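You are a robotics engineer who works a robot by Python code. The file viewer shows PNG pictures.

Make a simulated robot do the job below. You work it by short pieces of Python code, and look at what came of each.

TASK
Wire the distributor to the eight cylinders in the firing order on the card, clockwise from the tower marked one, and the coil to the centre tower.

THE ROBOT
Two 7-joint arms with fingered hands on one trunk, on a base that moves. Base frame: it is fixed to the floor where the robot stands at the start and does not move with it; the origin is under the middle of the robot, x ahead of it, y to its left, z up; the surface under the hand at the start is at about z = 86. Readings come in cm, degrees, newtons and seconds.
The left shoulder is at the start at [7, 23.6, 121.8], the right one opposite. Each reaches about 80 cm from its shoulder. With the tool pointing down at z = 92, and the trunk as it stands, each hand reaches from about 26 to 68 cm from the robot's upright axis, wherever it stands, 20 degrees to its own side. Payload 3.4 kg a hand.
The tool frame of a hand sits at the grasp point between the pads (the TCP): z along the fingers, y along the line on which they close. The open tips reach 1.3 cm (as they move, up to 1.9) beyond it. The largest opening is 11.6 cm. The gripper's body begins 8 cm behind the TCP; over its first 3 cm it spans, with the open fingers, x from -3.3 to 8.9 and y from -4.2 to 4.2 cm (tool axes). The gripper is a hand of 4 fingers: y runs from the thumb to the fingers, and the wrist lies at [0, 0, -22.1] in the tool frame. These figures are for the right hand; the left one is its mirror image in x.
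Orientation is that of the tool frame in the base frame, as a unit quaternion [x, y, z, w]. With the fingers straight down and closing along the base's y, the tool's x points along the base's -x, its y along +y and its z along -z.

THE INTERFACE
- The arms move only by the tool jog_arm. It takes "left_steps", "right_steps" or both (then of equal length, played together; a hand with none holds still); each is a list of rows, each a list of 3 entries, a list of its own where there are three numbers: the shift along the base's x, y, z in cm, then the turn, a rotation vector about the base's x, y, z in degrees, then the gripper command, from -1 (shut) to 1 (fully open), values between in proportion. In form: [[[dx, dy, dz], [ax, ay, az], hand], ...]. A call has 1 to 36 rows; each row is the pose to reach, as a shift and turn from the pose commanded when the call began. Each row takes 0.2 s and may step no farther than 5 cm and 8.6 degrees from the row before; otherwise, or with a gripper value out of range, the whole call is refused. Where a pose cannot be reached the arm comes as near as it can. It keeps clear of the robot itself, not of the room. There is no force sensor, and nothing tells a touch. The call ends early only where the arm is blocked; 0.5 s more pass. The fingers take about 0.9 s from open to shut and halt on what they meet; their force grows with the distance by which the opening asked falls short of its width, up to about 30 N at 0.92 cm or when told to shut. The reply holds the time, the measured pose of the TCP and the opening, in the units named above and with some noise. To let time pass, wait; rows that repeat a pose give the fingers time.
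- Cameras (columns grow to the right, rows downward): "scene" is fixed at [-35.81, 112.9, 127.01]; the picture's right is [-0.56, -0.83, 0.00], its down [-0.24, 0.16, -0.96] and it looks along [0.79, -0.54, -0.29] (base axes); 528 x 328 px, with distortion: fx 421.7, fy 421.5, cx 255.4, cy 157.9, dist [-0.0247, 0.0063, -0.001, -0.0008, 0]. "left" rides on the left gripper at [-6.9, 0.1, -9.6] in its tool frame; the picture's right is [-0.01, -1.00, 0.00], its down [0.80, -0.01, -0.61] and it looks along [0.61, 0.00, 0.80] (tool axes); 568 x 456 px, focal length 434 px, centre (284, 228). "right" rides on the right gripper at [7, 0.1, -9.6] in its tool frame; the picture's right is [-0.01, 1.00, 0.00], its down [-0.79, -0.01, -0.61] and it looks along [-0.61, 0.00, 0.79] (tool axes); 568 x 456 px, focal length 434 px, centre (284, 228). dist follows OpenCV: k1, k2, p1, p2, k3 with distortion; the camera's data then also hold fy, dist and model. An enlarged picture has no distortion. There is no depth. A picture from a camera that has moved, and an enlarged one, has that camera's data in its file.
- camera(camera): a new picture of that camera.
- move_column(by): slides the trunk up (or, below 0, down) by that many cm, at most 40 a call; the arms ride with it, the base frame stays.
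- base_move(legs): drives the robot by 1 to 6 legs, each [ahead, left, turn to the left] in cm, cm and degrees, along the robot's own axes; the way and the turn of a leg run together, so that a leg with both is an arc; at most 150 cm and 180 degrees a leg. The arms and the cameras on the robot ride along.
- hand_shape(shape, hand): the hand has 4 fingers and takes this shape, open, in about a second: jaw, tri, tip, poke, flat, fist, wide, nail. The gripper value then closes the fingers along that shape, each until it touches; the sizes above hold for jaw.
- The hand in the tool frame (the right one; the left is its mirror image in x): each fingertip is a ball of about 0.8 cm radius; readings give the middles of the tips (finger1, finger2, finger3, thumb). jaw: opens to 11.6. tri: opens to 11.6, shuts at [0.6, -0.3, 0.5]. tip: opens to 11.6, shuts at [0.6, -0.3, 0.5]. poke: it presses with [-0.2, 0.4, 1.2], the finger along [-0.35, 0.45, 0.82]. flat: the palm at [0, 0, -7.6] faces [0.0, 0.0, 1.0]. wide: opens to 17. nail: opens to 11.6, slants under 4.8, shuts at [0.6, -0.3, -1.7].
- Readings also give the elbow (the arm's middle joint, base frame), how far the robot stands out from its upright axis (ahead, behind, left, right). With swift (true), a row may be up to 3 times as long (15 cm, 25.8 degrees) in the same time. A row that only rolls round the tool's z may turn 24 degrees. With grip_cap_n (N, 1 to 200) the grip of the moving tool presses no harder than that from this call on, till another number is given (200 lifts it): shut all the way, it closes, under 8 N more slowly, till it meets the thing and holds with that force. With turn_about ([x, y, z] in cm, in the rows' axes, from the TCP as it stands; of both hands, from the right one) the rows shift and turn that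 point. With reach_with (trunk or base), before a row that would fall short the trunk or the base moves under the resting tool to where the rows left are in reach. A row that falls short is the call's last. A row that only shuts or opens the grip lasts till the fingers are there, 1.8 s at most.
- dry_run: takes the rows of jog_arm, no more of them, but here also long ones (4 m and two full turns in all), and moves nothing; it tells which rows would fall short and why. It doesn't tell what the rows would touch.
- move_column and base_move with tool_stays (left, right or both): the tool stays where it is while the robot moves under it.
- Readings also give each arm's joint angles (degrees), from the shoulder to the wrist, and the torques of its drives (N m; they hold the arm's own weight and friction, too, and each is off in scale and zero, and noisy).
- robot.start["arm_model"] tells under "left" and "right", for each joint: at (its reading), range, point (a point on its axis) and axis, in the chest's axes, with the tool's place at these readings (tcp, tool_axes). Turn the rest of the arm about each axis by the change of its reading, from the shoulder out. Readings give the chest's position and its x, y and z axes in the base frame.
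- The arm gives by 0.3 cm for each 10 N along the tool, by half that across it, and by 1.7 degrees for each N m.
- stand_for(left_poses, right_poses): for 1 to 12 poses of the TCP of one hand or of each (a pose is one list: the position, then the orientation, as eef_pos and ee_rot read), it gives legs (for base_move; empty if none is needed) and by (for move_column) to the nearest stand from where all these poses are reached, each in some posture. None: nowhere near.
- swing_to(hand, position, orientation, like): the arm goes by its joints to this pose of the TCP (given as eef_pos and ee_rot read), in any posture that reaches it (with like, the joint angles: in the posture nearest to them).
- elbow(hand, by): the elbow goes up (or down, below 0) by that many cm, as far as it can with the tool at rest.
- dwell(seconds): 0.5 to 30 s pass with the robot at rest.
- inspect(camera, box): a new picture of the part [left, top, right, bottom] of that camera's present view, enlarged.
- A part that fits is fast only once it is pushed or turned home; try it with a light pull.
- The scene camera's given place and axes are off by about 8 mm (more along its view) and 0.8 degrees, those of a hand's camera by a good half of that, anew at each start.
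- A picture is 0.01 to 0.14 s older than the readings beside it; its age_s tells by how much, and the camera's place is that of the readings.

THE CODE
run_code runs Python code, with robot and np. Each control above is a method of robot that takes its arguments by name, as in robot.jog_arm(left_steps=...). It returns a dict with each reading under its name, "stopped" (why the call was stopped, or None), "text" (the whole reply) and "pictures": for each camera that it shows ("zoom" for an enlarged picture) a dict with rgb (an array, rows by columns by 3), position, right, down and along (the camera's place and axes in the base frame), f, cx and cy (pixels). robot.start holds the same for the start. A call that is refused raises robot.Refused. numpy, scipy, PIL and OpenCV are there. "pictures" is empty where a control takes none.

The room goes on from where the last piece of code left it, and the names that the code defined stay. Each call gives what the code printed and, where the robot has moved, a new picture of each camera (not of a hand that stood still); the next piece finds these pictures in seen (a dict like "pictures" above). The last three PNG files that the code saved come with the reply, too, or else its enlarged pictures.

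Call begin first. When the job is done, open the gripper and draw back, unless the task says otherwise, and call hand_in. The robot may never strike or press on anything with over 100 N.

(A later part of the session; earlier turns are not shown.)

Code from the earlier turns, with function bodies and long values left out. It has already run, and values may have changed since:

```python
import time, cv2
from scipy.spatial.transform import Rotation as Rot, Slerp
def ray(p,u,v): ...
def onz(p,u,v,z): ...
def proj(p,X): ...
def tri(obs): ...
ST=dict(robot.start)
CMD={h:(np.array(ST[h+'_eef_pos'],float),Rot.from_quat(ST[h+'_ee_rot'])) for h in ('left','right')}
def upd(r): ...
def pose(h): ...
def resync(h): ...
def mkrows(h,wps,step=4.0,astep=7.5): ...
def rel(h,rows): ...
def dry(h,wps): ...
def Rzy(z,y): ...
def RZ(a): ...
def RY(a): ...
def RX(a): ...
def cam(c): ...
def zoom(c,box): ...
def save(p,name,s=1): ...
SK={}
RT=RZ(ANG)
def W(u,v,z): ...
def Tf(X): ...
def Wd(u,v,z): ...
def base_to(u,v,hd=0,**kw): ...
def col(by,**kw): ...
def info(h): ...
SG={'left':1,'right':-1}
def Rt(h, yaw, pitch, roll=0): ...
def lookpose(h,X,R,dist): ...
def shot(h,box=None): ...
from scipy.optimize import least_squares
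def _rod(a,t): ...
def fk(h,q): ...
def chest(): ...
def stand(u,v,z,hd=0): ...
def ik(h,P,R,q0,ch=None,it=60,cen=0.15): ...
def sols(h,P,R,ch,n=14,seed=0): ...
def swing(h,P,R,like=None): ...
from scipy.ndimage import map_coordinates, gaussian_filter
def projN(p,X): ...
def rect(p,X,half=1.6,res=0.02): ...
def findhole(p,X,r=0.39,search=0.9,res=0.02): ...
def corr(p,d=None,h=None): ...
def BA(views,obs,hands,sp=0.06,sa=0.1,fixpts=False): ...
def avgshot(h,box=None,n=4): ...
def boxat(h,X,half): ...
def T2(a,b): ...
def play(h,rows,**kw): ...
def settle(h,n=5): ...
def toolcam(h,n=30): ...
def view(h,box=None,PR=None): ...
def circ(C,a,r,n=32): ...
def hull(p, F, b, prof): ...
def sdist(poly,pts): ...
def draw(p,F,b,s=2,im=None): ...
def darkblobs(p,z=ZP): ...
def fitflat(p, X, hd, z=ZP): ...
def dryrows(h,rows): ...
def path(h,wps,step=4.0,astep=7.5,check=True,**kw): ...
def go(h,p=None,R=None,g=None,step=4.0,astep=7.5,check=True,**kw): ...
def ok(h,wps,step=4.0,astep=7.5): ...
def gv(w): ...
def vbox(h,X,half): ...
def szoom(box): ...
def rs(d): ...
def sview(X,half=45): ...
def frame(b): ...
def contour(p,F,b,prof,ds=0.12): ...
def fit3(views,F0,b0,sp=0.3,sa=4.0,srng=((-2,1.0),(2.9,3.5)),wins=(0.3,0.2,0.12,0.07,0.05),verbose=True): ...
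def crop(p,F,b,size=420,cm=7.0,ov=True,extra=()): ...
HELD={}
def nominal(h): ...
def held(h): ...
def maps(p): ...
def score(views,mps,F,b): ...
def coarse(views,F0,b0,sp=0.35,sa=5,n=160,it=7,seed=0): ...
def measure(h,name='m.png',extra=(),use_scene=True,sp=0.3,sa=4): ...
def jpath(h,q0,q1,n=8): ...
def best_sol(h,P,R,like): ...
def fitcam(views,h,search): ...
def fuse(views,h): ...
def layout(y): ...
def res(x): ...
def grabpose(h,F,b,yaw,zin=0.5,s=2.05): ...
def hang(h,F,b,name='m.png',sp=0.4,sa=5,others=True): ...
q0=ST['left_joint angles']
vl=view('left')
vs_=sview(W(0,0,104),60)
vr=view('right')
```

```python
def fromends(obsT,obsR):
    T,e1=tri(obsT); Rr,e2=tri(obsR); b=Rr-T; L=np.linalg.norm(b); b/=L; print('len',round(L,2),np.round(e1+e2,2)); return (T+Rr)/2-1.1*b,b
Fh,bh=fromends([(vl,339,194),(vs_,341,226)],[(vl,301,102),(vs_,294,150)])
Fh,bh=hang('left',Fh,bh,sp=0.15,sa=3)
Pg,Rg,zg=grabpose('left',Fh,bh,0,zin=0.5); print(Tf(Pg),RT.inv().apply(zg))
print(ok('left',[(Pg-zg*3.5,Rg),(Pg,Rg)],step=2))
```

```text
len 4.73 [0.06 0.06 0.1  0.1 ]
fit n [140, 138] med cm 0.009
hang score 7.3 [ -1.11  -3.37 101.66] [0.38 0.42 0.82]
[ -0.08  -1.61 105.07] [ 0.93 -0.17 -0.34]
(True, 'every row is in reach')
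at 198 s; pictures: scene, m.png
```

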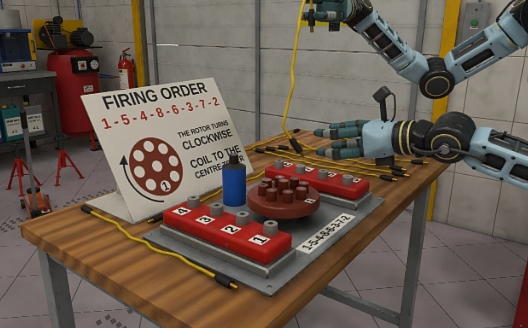

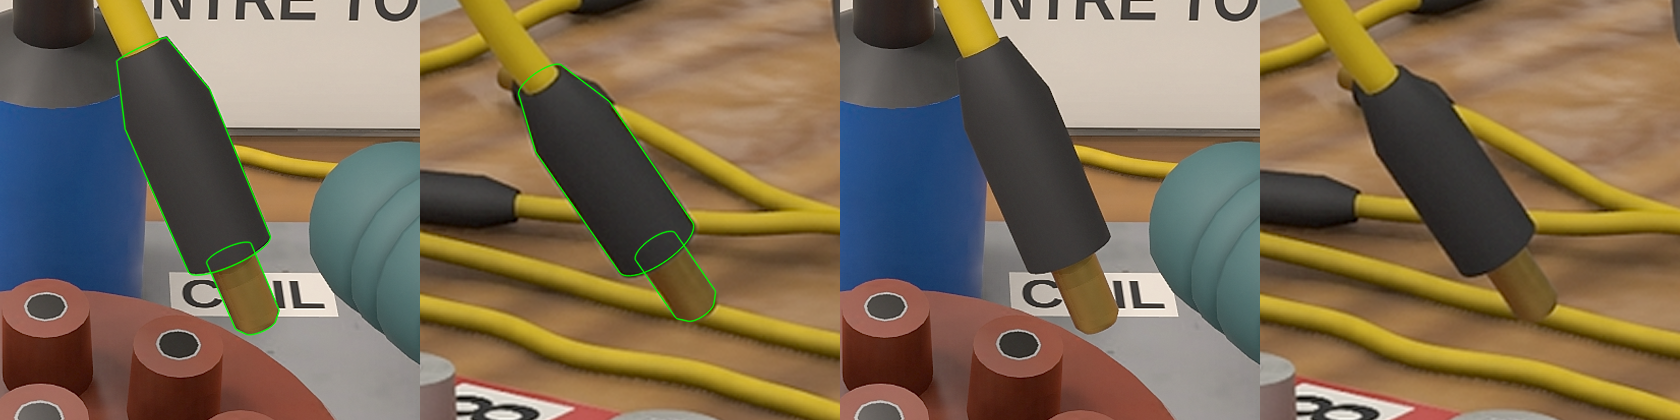

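```python
go('left',Pg-zg*3.5,Rg,g=gv(3.2),step=2); upd(robot.dwell(seconds=0.5))
Fh,bh=hang('left',Fh,bh,sp=0.15,sa=2,name='h.png')
Pg,Rg,zg=grabpose('left',Fh,bh,0,zin=0.5)
go('left',Pg,Rg,step=1.5); go('left',g=-1,grip_cap_n=25); info('left'); print(ST['left_fingertips'])
HELD['left']=(np.array([3.95,0,0.5]),np.array([-1.,0,0]))
path('right',[(W(6,-18,118),Rt('right',90,90))],step=2)
go('left',W(3,0,104),Rt('left',0,90),step=1.5,astep=4)
path('right',[(W(6,-20,108),Rt('right',90,90))],step=2)
vs=measure('left')
```

```text
fit n [130, 66] med cm 0.007
hang score 4.8 [ -1.34  -3.88 101.81] [0.36 0.45 0.82]
left tcp [ -0.38  -2.18 105.16] x [-0.37 -0.44 -0.82] z [ 0.93 -0.18 -0.32] open 0.01 J [10.9, 14.9, -10.2, 102.2, 47.8, -43.9, 90.2] elb [-50.04  -4.58 104.79] chest z 130.17
[[-1.92, 0.98, 0.35], [1.96, 0.55, 0.47], [1.93, -0.87, 0.54], [-1.94, -0.36, 0.46]]
fit n [13, 54] med cm 0.009
left score 1.9 in hand F [ 4.25 -0.98  1.11] b [-0.981, 0.117, -0.155] tip [ 4.32 -1.14 98.37]
at 212 s; pictures: scene, right, left, h.png, m.png
```

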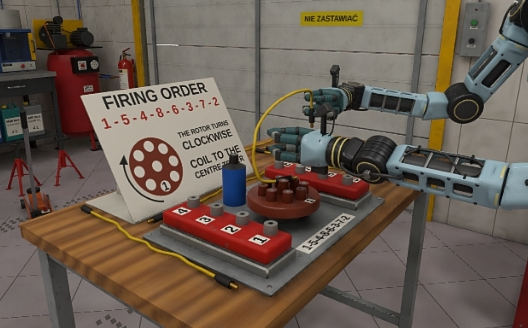

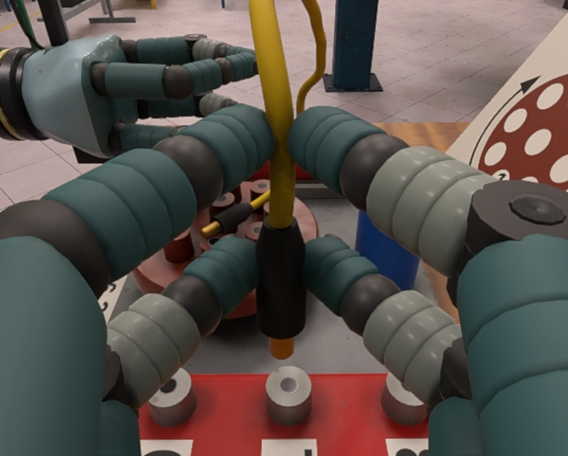

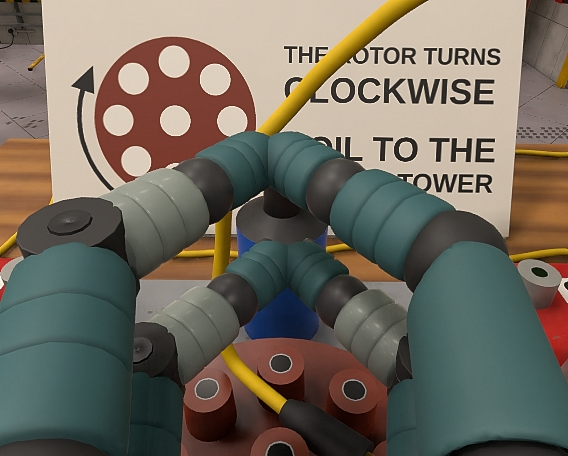

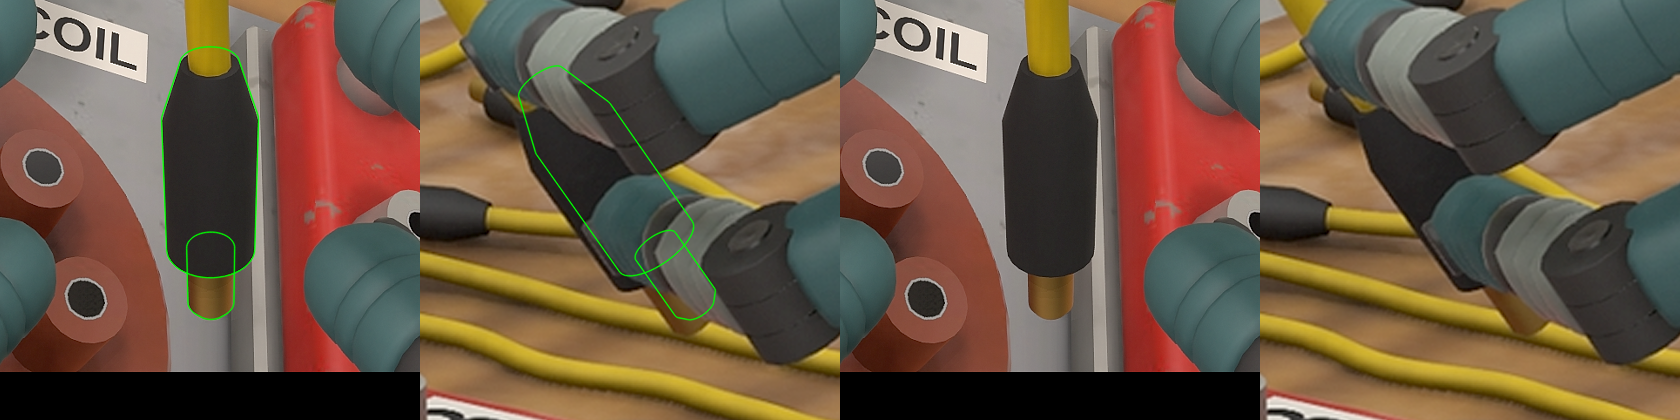

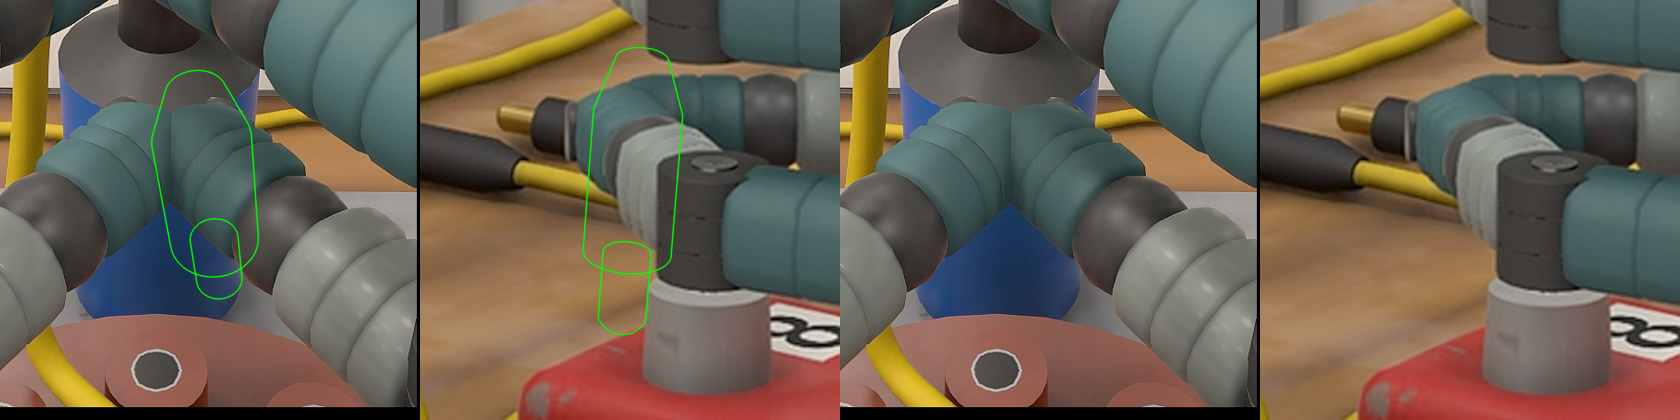

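```python
go('left',W(-9,0,107),Rt('left',0,80),g=gv(4.0),step=2)
path('right',[(W(6,-18,118),Rt('right',90,90)),(W(4,-15,131),Rt('right',90,90))],step=1.2)
upd(robot.dwell(seconds=5))
def three(X,half=60):
    global vl,vs_,vr
    vl=view('left'); vs_=sview(X,half); vr=view('right')
    save(np.hstack([vl['rgb'],cv2.copyMakeBorder(vs_['rgb'],0,456-vs_['rgb'].shape[0],0,568-vs_['rgb'].shape[1],0),vr['rgb']]),'h.png')
three(W(0,0,104))
```

```text
at 224 s; pictures: scene, right, left, h.png
```

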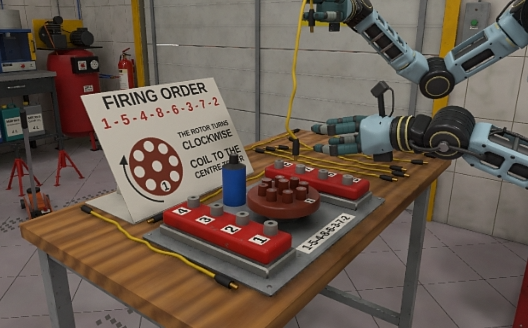

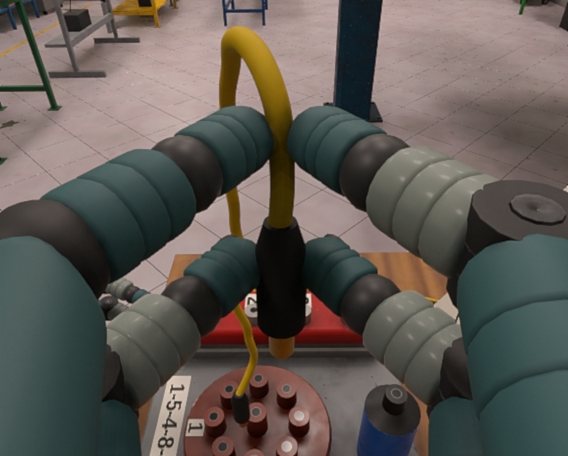

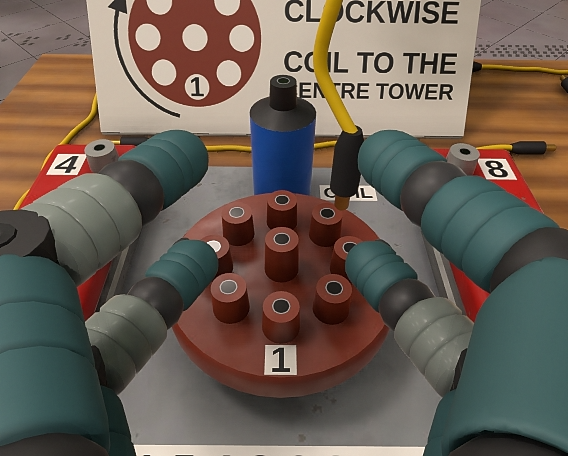

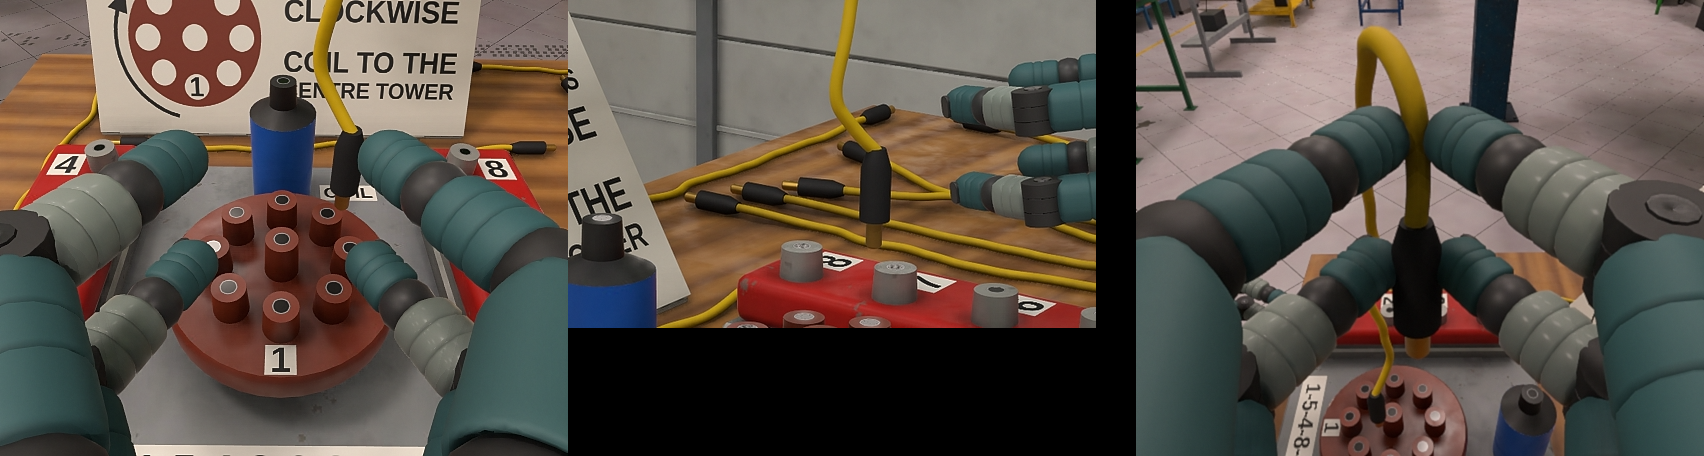

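```python
Fh,bh=fromends([(vl,341,208),(vs_,306,246)],[(vl,351,132),(vs_,306,151)])
go('left',W(-8,-3,106),Rt('left',0,85),step=2)
def hangavg(h,F,b,n=3,dt=0.5):
    Fs=[];bs=[]
    for i in range(n):
        upd(robot.dwell(seconds=dt)); F,b=hang(h,F,b,sp=0.25,sa=3,name='h.png'); Fs.append(F); bs.append(b)
    b=np.mean(bs,0); return np.mean(Fs,0),b/np.linalg.norm(b)
Fh,bh=hangavg('left',Fh,bh,4)
Pg,Rg,zg=grabpose('left',Fh,bh,0,zin=0.45)
path('left',[(Pg-zg*4,Rg,gv(3.8)),(Pg,Rg)],step=2)
v=vbox('left',Fh+1.2*bh,120); v2=view('right'); v3=vbox('right',Fh+1.2*bh,48); v4=sview(Fh+bh,44)
save(np.hstack([crop(x,Fh,bh,cm=9) for x in (v,v3,v4)]),'m.png')
```

```text
len 4.79 [0.06 0.06 0.03 0.03]
fit n [129, 142] med cm 0.009
hang score 6.4 [ -0.49  -2.71 100.9 ] [ 0.01 -0.02  1.  ]
fit n [131, 142] med cm 0.01
hang score 6.4 [ -0.34  -3.22 100.76] [-0. -0.  1.]
fit n [131, 141] med cm 0.009
hang score 6.4 [ -0.47  -2.82 100.86] [ 0.   -0.02  1.  ]
fit n [130, 142] med cm 0.01
hang score 6.4 [ -0.39  -3.13 100.79] [ 0.   -0.01  1.  ]
at 229 s; pictures: scene, left, h.png, m.png
```

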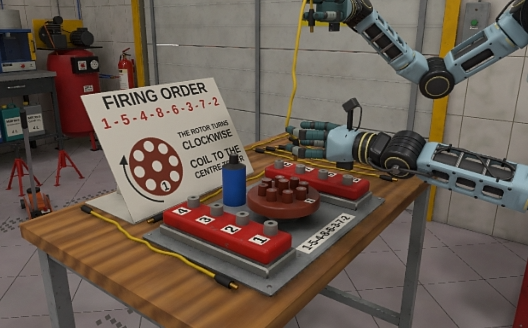

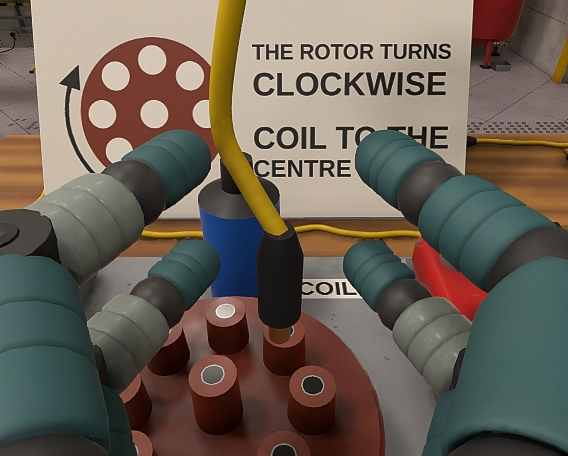

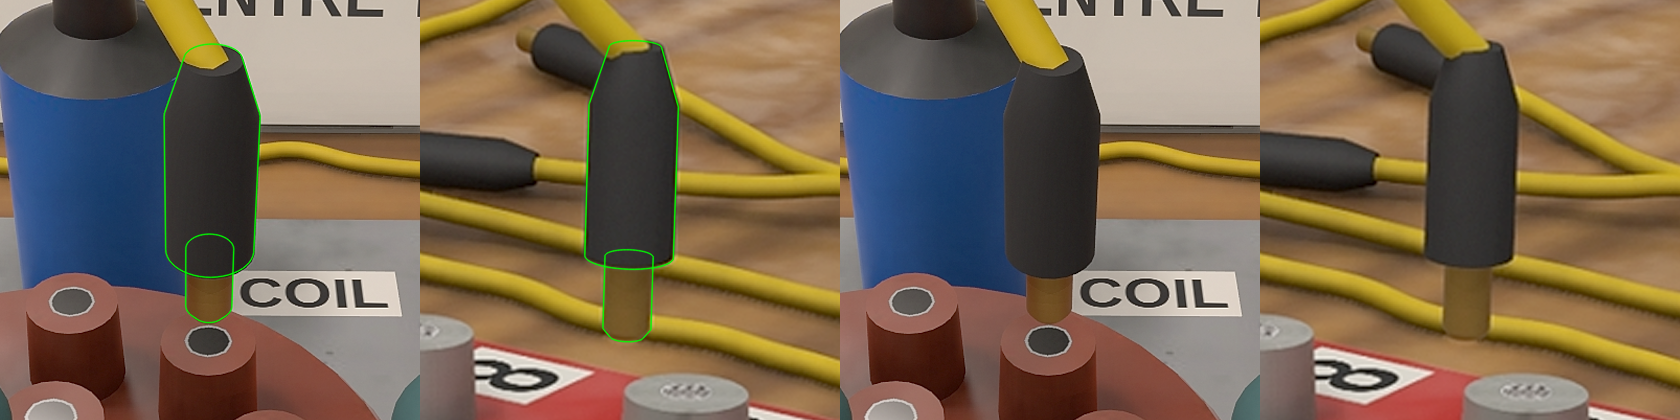

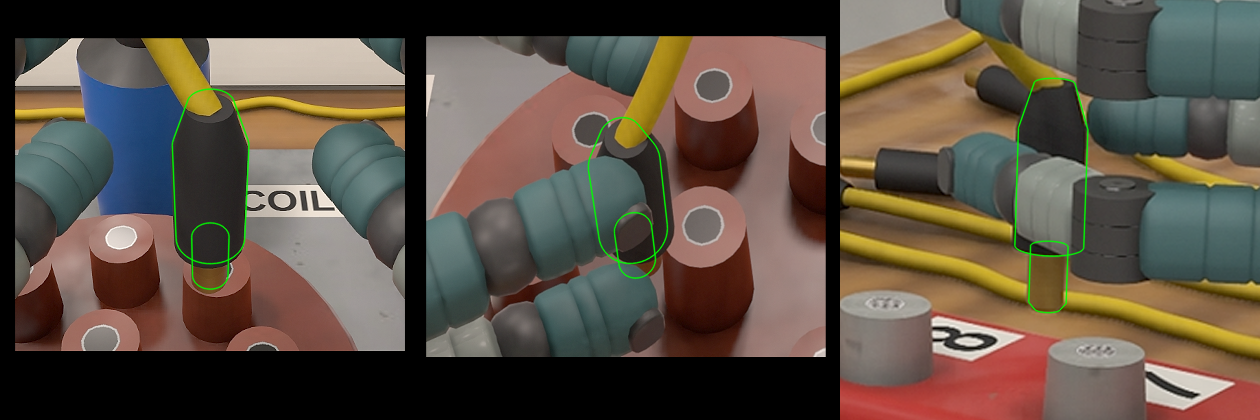

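```python
def yellow(p):
    im=cv2.GaussianBlur(p['rgb'].astype(np.float32),(0,0),0.8); r,g,b=im[...,0],im[...,1],im[...,2]
    return ((g-b)/(np.maximum(r-b,1))>0.66)&((r-b)/(r+1)>0.68)&(r>70)
def cordpt(views,F,b,d=2.15,maxang=65):
    rs=np.random.RandomState(0); D=rs.randn(30000,3); D/=np.linalg.norm(D,axis=1)[:,None]; D=D[D@b>np.cos(np.radians(maxang))]; sc=0
    for p in views:
        dt=cv2.distanceTransform(yellow(p).astype(np.uint8),cv2.DIST_L2,5)/(p['f']/((F-p['position'])@p['along']))
        for t in (0.5,0.75,1.0):
            uv=projN(p,F+3.6*b+D*d*t); sc=sc+map_coordinates(dt,[uv[:,1],uv[:,0]],order=1,mode='constant')
    i=sc.argmax(); return F+3.6*b+D[i]*d,sc[i]/3/len(views)
v=view('left'); v3=vbox('right',Fh+3*bh,60)
Cp,q=cordpt([v,v3],Fh,bh); print(RT.inv().apply(Cp-(Fh+5.75*bh)),q)
def grabpose2(h,F,b,Cp,yaw,zin=0.45,s=2.05,k=0.7):
    G=F+s*b; z0=Wd(np.cos(np.radians(yaw)),np.sin(np.radians(yaw)),0); z0=z0-b*(z0@b); z0/=np.linalg.norm(z0)
    off=(Cp-G)@z0; bb=b*3.8+z0*off*k; bb/=np.linalg.norm(bb)
    return grabpose(h,G-s*bb,bb,yaw,zin,s)
Pg,Rg,zg=grabpose2('left',Fh,bh,Cp,0); print(Tf(Pg),RT.inv().apply(zg))
def grip(h,cap=25):
    go(h,g=-1,grip_cap_n=cap); ft=np.array(ST[h+'_fingertips']); lo=ft[ft[:,0]*SG[h]>0]; up=ft[ft[:,0]*SG[h]<0]
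    gl,gu=np.ptp(lo[:,1]),np.ptp(up[:,1]); print('gap plug',round(gl,2),'gap cord',round(gu,2),'mid',lo[:,1].mean().round(2)); return gl>1.95
go('left',Pg,Rg,step=1,astep=4); print(grip('left'))
HELD['left']=(Rg.inv().apply(Fh-Pg),Rg.inv().apply(bh)); vs=measure('left')
```

```text
[ 1.14  1.26 -0.81] 0.2958693295064656
[ -0.46  -3.02 104.83] [ 0.98  0.   -0.21]
gap plug 0.88 gap cord 1.77 mid 0.08
False
fit n [20, 67] med cm 0.011
left score 3.4 in hand F [ 4.51  0.36 -1.34] b [-0.938, -0.074, -0.34] tip [-2.52 -2.49 99.33]
at 232 s; pictures: scene, right, left, m.png
```

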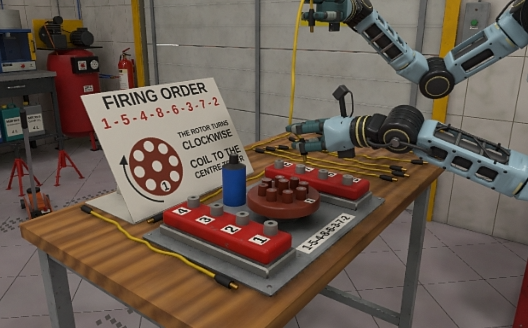

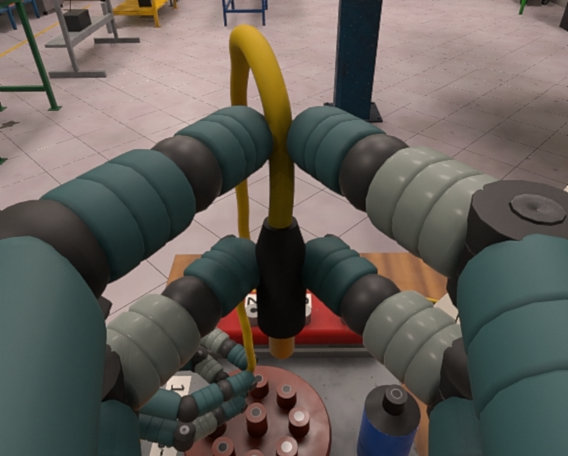

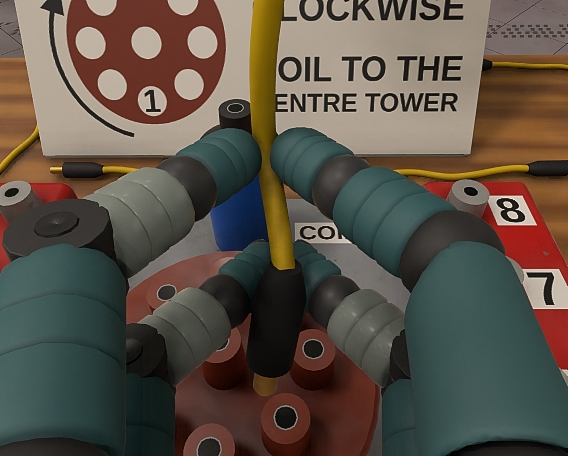

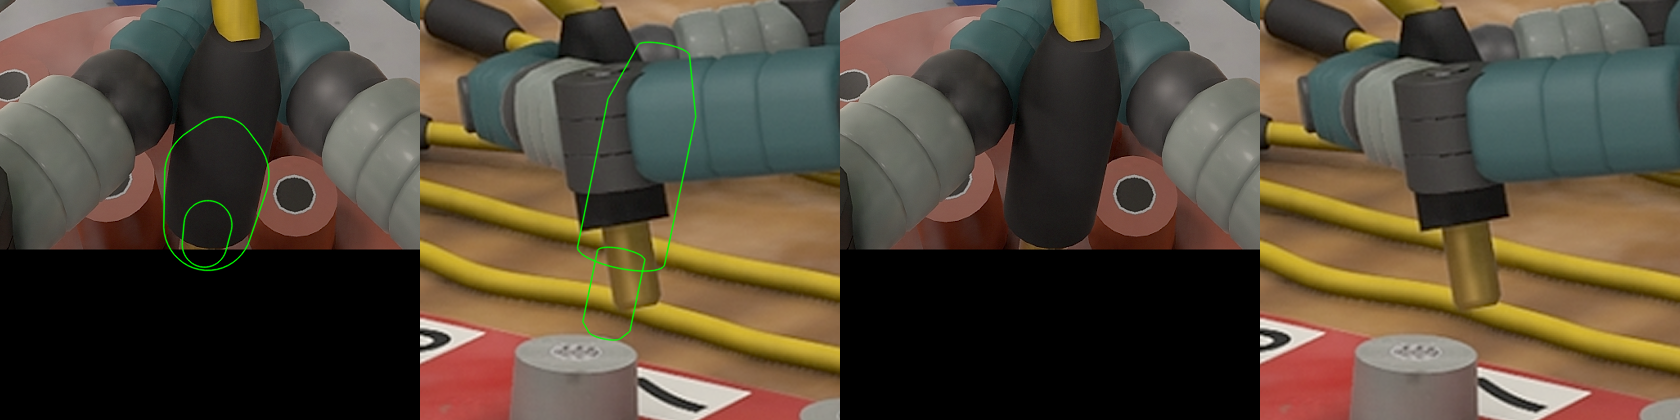

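```python
go('left',g=gv(3.8))
go('left',W(-8,-3,106),Rt('left',0,85),step=1.5)
upd(robot.dwell(seconds=6))
three(W(0,-2,104))
```

```text
at 242 s; pictures: scene, right, left, h.png
```

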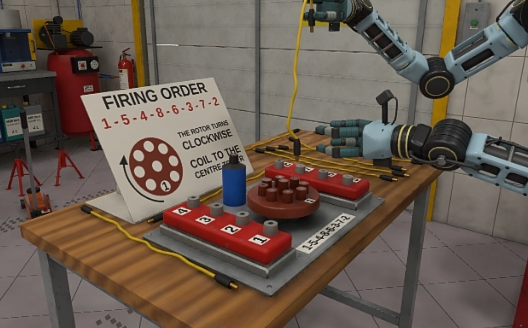

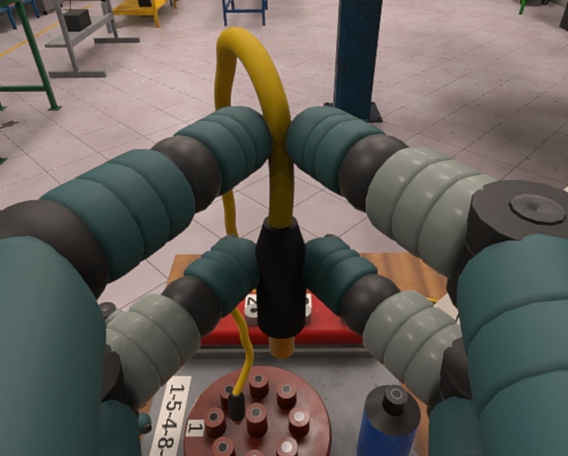

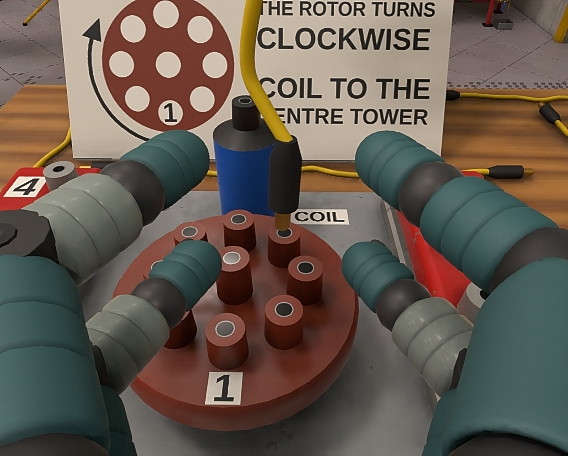

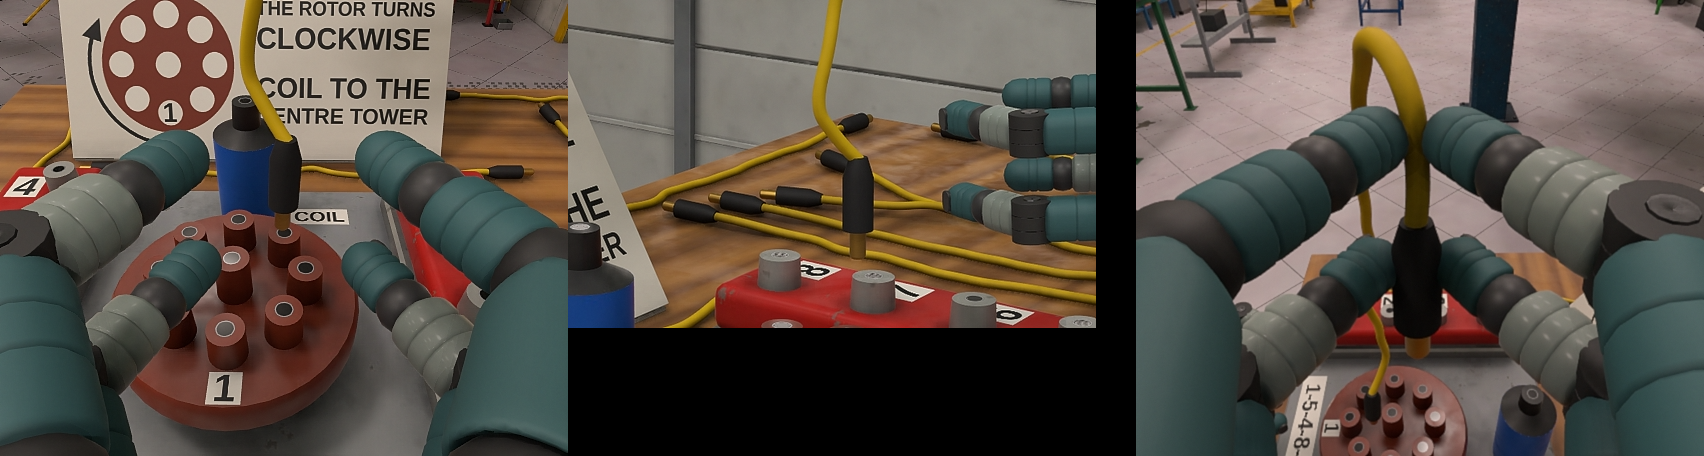

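```python
Fh,bh=fromends([(vl,284,229),(vs_,290,257)],[(vl,286,141),(vs_,288,161)])
Fh,bh=hangavg('left',Fh,bh,4)
Cp,q=cordpt([view('left'),sview(Fh+3*bh,44)],Fh,bh,d=2.4); off=RT.inv().apply(Cp-Fh-2.05*bh); print(off,np.linalg.norm(off),q,np.degrees(np.arctan2(off[1],off[0])))
def grabpose3(h,F,b,Cp,yaw,zin=0.47,s=2.05):
    G=F+s*b; bb=(Cp-G)/np.linalg.norm(Cp-G); return grabpose(h,G-s*bb,bb,yaw,zin,s)
yaw=np.degrees(np.arctan2(off[1],off[0]))
Pg,Rg,zg=grabpose3('left',Fh,bh,Cp,yaw); print(Tf(Pg),RT.inv().apply(zg))
print(ok('left',[(Pg-zg*6,Rg),(Pg,Rg)],step=2))
```

```text
len 4.84 [0.04 0.04 0.04 0.04]
fit n [132, 143] med cm 0.009
hang score 6.6 [ -0.64  -3.07 100.83] [ 0.05 -0.04  1.  ]
fit n [132, 143] med cm 0.009
hang score 6.6 [ -0.63  -3.07 100.83] [ 0.05 -0.04  1.  ]
fit n [133, 143] med cm 0.009
hang score 6.6 [ -0.65  -3.07 100.82] [ 0.04 -0.04  1.  ]
fit n [132, 143] med cm 0.01
hang score 6.7 [ -0.65  -3.08 100.82] [ 0.04 -0.04  1.  ]
[1.03 1.34 3.25] 3.661458449955845 0.2900280797425176 52.494130084527775
[ -0.27  -2.78 104.77] [ 0.54  0.7  -0.46]
(True, 'every row is in reach')
at 244 s; pictures: scene, h.png
```

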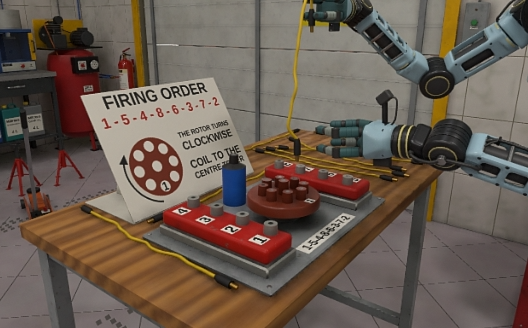

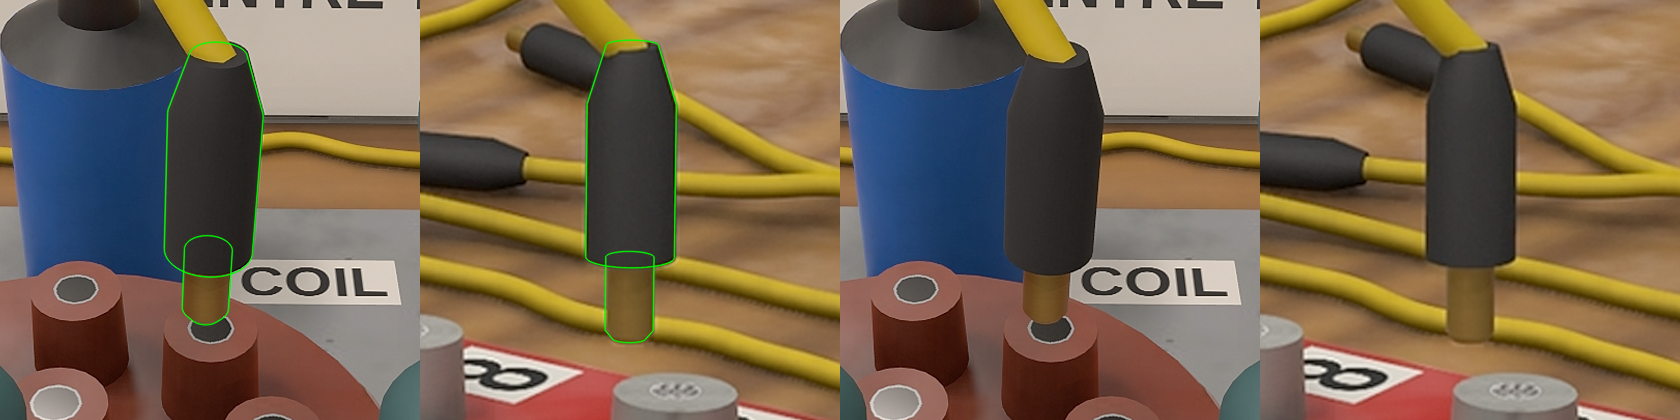

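```python
path('left',[(Pg-zg*6,Rg,gv(3.2)),(Pg,Rg)],step=1.5)
go('left',g=gv(2.6)); go('left',g=gv(2.0)); upd(robot.dwell(seconds=1)); info('left'); print(ST['left_fingertips'])
v=vbox('left',Fh+1.2*bh,120); v3=vbox('right',Fh+1.2*bh,48); v4=sview(Fh+bh,44)
save(np.hstack([crop(x,Fh,bh,cm=9) for x in (v,v3,v4)]),'m.png')
```

```text
left tcp [ -0.29  -2.81 104.78] x [-0.28 -0.37 -0.89] z [ 0.54  0.7  -0.46] open 2.01 J [23.3, -5.0, -34.9, 90.5, -45.3, -80.6, 149.0] elb [-41.04 -12.07 106.46] chest z 130.14
[[-1.9, 1.78, 0.44], [1.87, 1.79, 0.46], [1.89, -1.73, 0.5], [-1.93, -1.8, 0.49]]
at 251 s; pictures: scene, right, left, m.png
```

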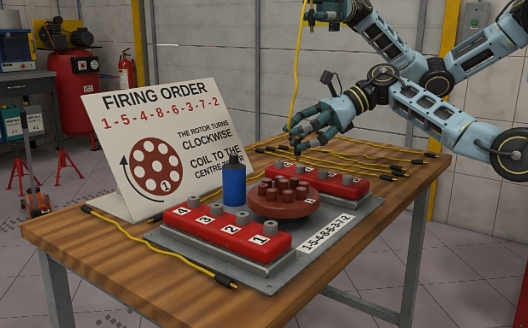

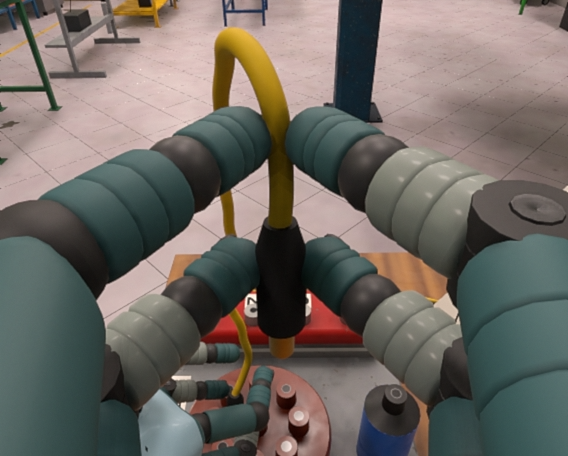

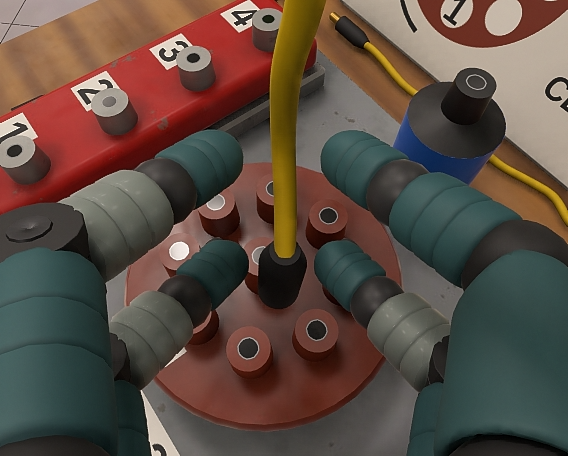

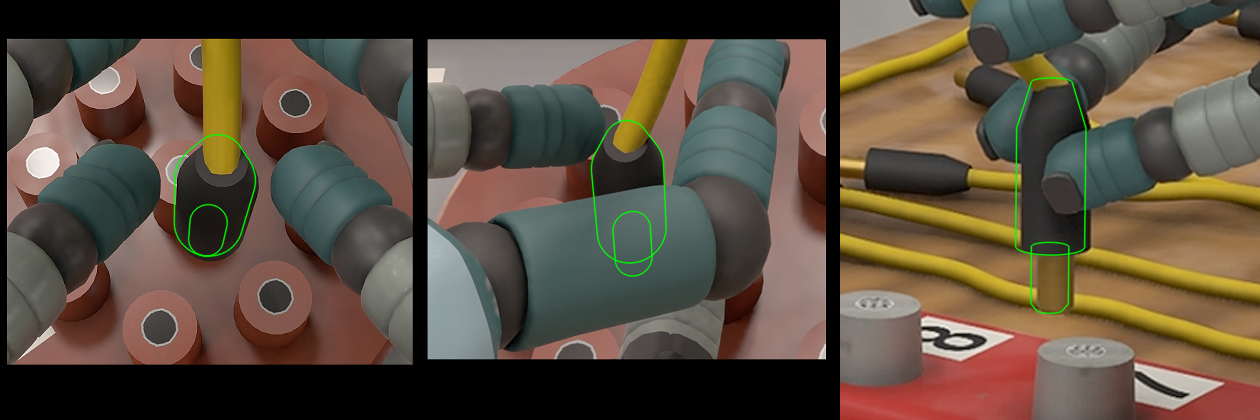

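```python
def softgrip(h,cap=20):
    a=grip(h,4)
    if a:
        path(h,[(CMD[h][0],CMD[h][1],-1)]*2,check=False,grip_cap_n=cap); a=grip(h,cap)
    return a
print(softgrip('left'),ST['left_fingertips'])
v=vbox('left',Fh+1.2*bh,120); v3=vbox('right',Fh+1.2*bh,48); v4=sview(Fh+bh,44)
save(np.hstack([crop(x,Fh,bh,cm=9) for x in (v,v3,v4)]),'m.png')
```

```text
gap plug 2.64 gap cord 1.94 mid 0.08
gap plug 2.46 gap cord 1.98 mid 0.17
True [[-1.86, 1.07, 0.52], [1.89, 1.4, 0.44], [1.87, -1.06, 0.41], [-1.9, -0.91, 0.59]]
at 253 s; pictures: scene, left, m.png
```

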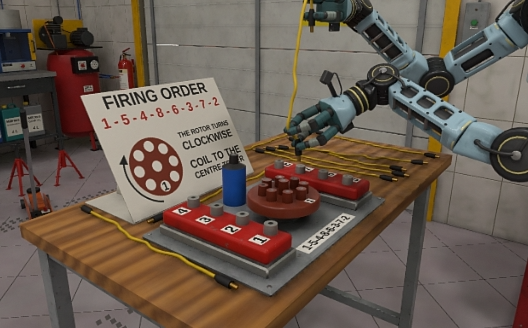

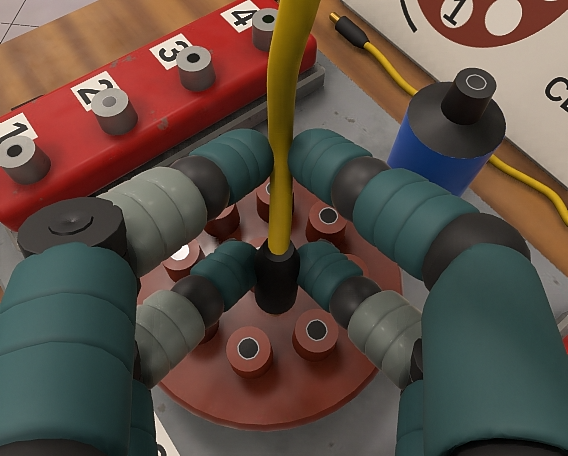

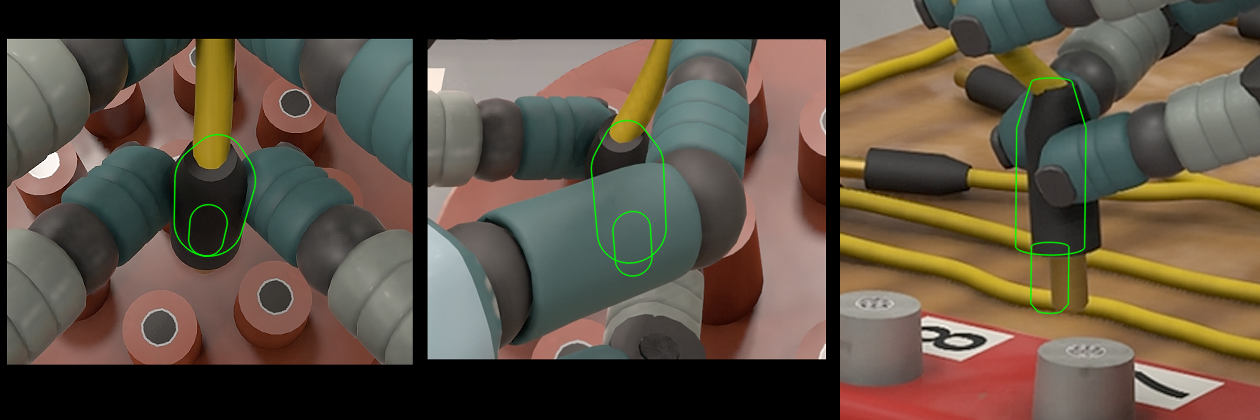

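```python
def target(h,X,ht,yaw):
    Fl,bl=HELD[h]; zl=np.array([0,0,1.]); zl=zl-bl*(zl@bl); zl/=np.linalg.norm(zl)
    zw=Wd(np.cos(np.radians(yaw)),np.sin(np.radians(yaw)),0); bw=np.array([0,0,1.])
    A=np.column_stack([bl,zl,np.cross(bl,zl)]); B=np.column_stack([bw,zw,np.cross(bw,zw)]); R=Rot.from_matrix(B@A.T)
    return np.array(X)+[0,0,ht+1.4]-R.apply(Fl),R
HELD['left']=(Rg.inv().apply(Fh-Pg),Rg.inv().apply(bh)); vs=measure('left',name='h.png',sp=0.2)
path('right',[(W(5,-18,122),Rt('right',90,90))],step=2)
path('left',[target('left',SK['N'],3,10)],step=1.5,astep=4)
path('right',[(W(8,-20,108),Rt('right',90,90))],step=2)
info('left'); vs=measure('left',extra=[SK['N']],sp=0.15)
```

```text
fit n [53, 112] med cm 0.01
left score 4.4 in hand F [3.87 0.18 1.11] b [-0.924, -0.032, -0.381] tip [-1.01 -3.38 99.44]
left tcp [  5.37  -0.1  103.14] x [-0.37 -0.1  -0.92] z [ 0.91  0.16 -0.38] open 0.25 J [26.6, 20.4, -34.0, 90.9, 3.7, -38.9, 121.3] elb [-45.1   -0.59 107.8 ] chest z 130.06
fit n [49, 110] med cm 0.009
left score 5.7 in hand F [3.97 0.12 1.08] b [-0.927, 0.015, -0.374] tip [ 4.96 -0.14 97.83]
at 262 s; pictures: scene, right, left, h.png, m.png
```

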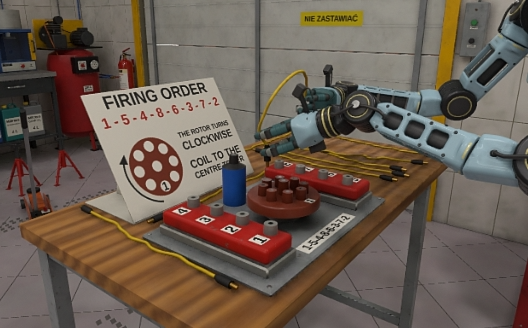

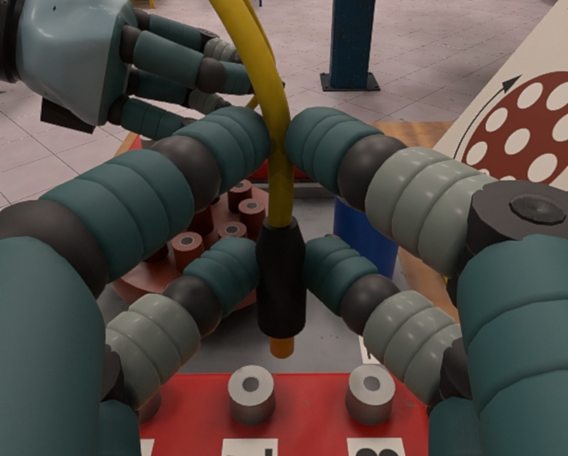

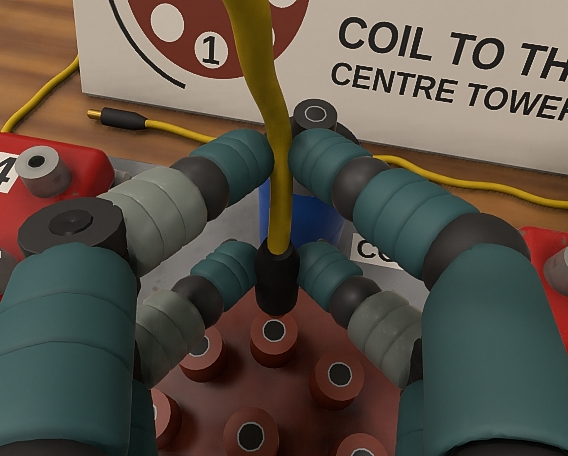

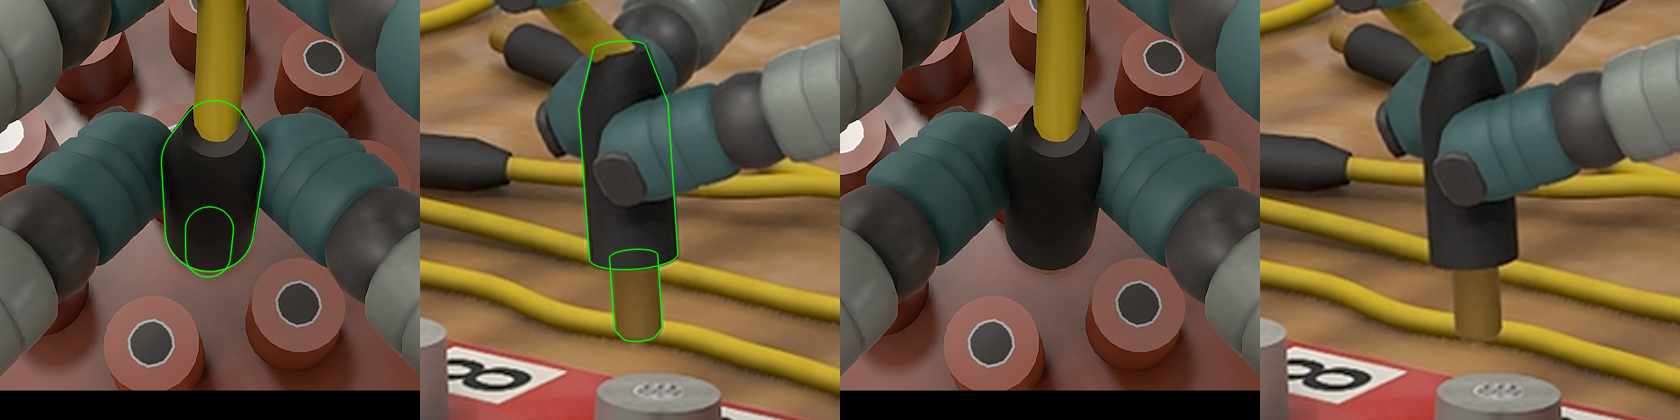

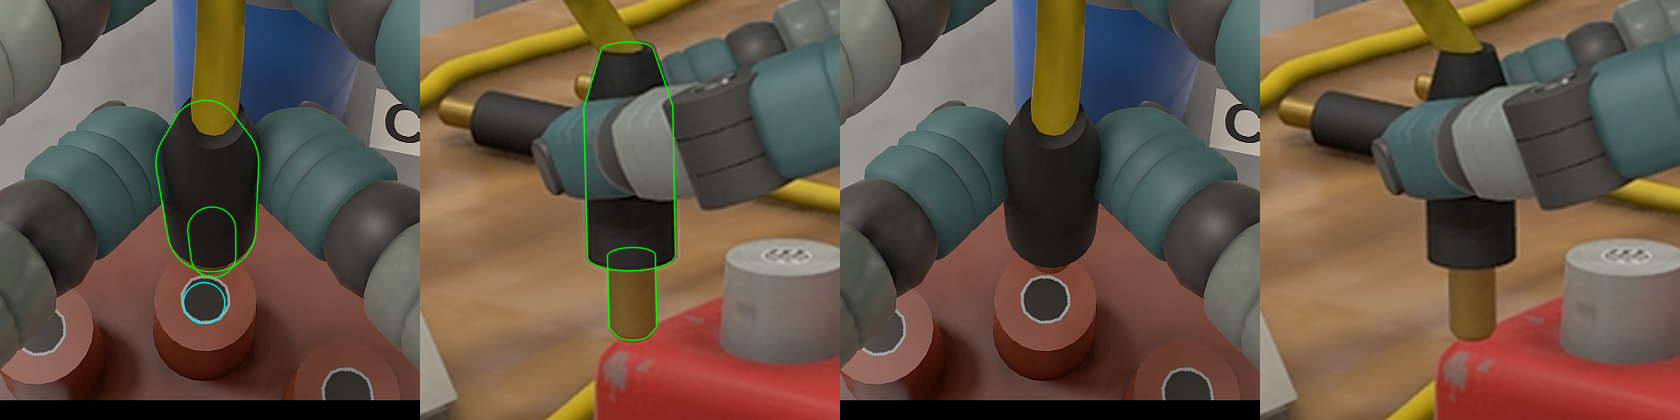

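```python
USED=set()
def reg(h,verbose=True):
    # true tool pose from the free sockets seen by the hand camera
    p=view(h); ob=[]
    for k in SK:
        if k in USED or np.linalg.norm(SK[k]-p['position'])>36 or (SK[k]-p['position'])@p['along']<4: continue
        f=findhole(p,SK[k],search=0.4)
        if f is not None and f[1]>38 and np.linalg.norm(f[2]-SK[k])<0.37: ob.append((k,f[0]))
    P,R=CMD[h]
    if not ob:
        if verbose: print(h,'reg: none')
        return P,R
    def mv(x):
        q=dict(p); dR=Rot.from_rotvec(np.radians(x[3:])); q['position']=P+x[:3]+dR.apply(p['position']-P)
        for a in('right','down','along'): q[a]=dR.apply(p[a])
        return q,dR
    s=least_squares(lambda x:np.r_[np.concatenate([(proj(mv(x)[0],SK[k])-uv)/0.5 for k,uv in ob]),x[:3]/0.12,x[3:]/0.15],np.zeros(6),loss='soft_l1')
    if verbose: print(h,'reg',[k for k,_ in ob],RT.inv().apply(s.x[:3]),s.x[3:],'res',np.abs(s.fun[:-6]).max().round(1))
    return P+s.x[:3],mv(s.x)[1]*R
def vbox(h,X,half,PR=None):
    p=view(h,None,PR); uv=proj(p,X); H,Wd_=p['rgb'].shape[:2]; hh=half*H/Wd_
    l=int(np.clip(uv[0]-half,0,Wd_-2*half)); t=int(np.clip(uv[1]-hh,0,H-2*hh))
    return view(h,[l,t,int(l+2*half),int(t+2*hh)],PR)
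OTH={'left':'right','right':'left'}
def aim(h,k,scene=True,other=False,name='m.png',sp=0.12,sa=2.5,update=True):
    F,b=held(h); vs=[vbox(h,F+0.8*b,120,reg(h))]
    if scene: vs.append(sview(F+0.3*b,44))
    if other: vs.append(vbox(OTH[h],F+0.3*b,60,reg(OTH[h])))
    F,b,sc=coarse(vs,F,b,sp,sa,n=120,it=6); F,b=fit3(vs,F,b,wins=(0.1,0.07,0.05),verbose=False); P,R=CMD[h]
    if update: HELD[h]=(R.inv().apply(F-P),R.inv().apply(b))
    e=RT.inv().apply(F-1.4*b-SK[k])
    print(h,k,'score',round(sc,1),'tip-hole',e,'tilt',np.degrees(RT.inv().apply(b)[:2]),'inhand',R.inv().apply(F+2.05*b-P))
    save(np.vstack([np.hstack([crop(v,F-0.5*b*0,b,extra=[SK[k]]) for v in vs]),np.hstack([crop(v,F,b,ov=False) for v in vs])]),name); return e,F,b
path('left',[target('left',SK['N'],0.4,10)],step=1)
e,F,b=aim('left','N',other=True)
```

```text
left reg ['coil', 'c4'] [-0.01 -0.06 -0.07] [-0.12 -0.01  0.04] res 0.4
right reg ['c7'] [-0.02  0.01  0.01] [0.   0.01 0.  ] res 0.0
left N score 8.2 tip-hole [ 0.12 -0.12  0.43] tilt [-0.04 -0.15] inhand [2.01 0.01 0.38]
at 263 s; pictures: scene, right, left, m.png
```

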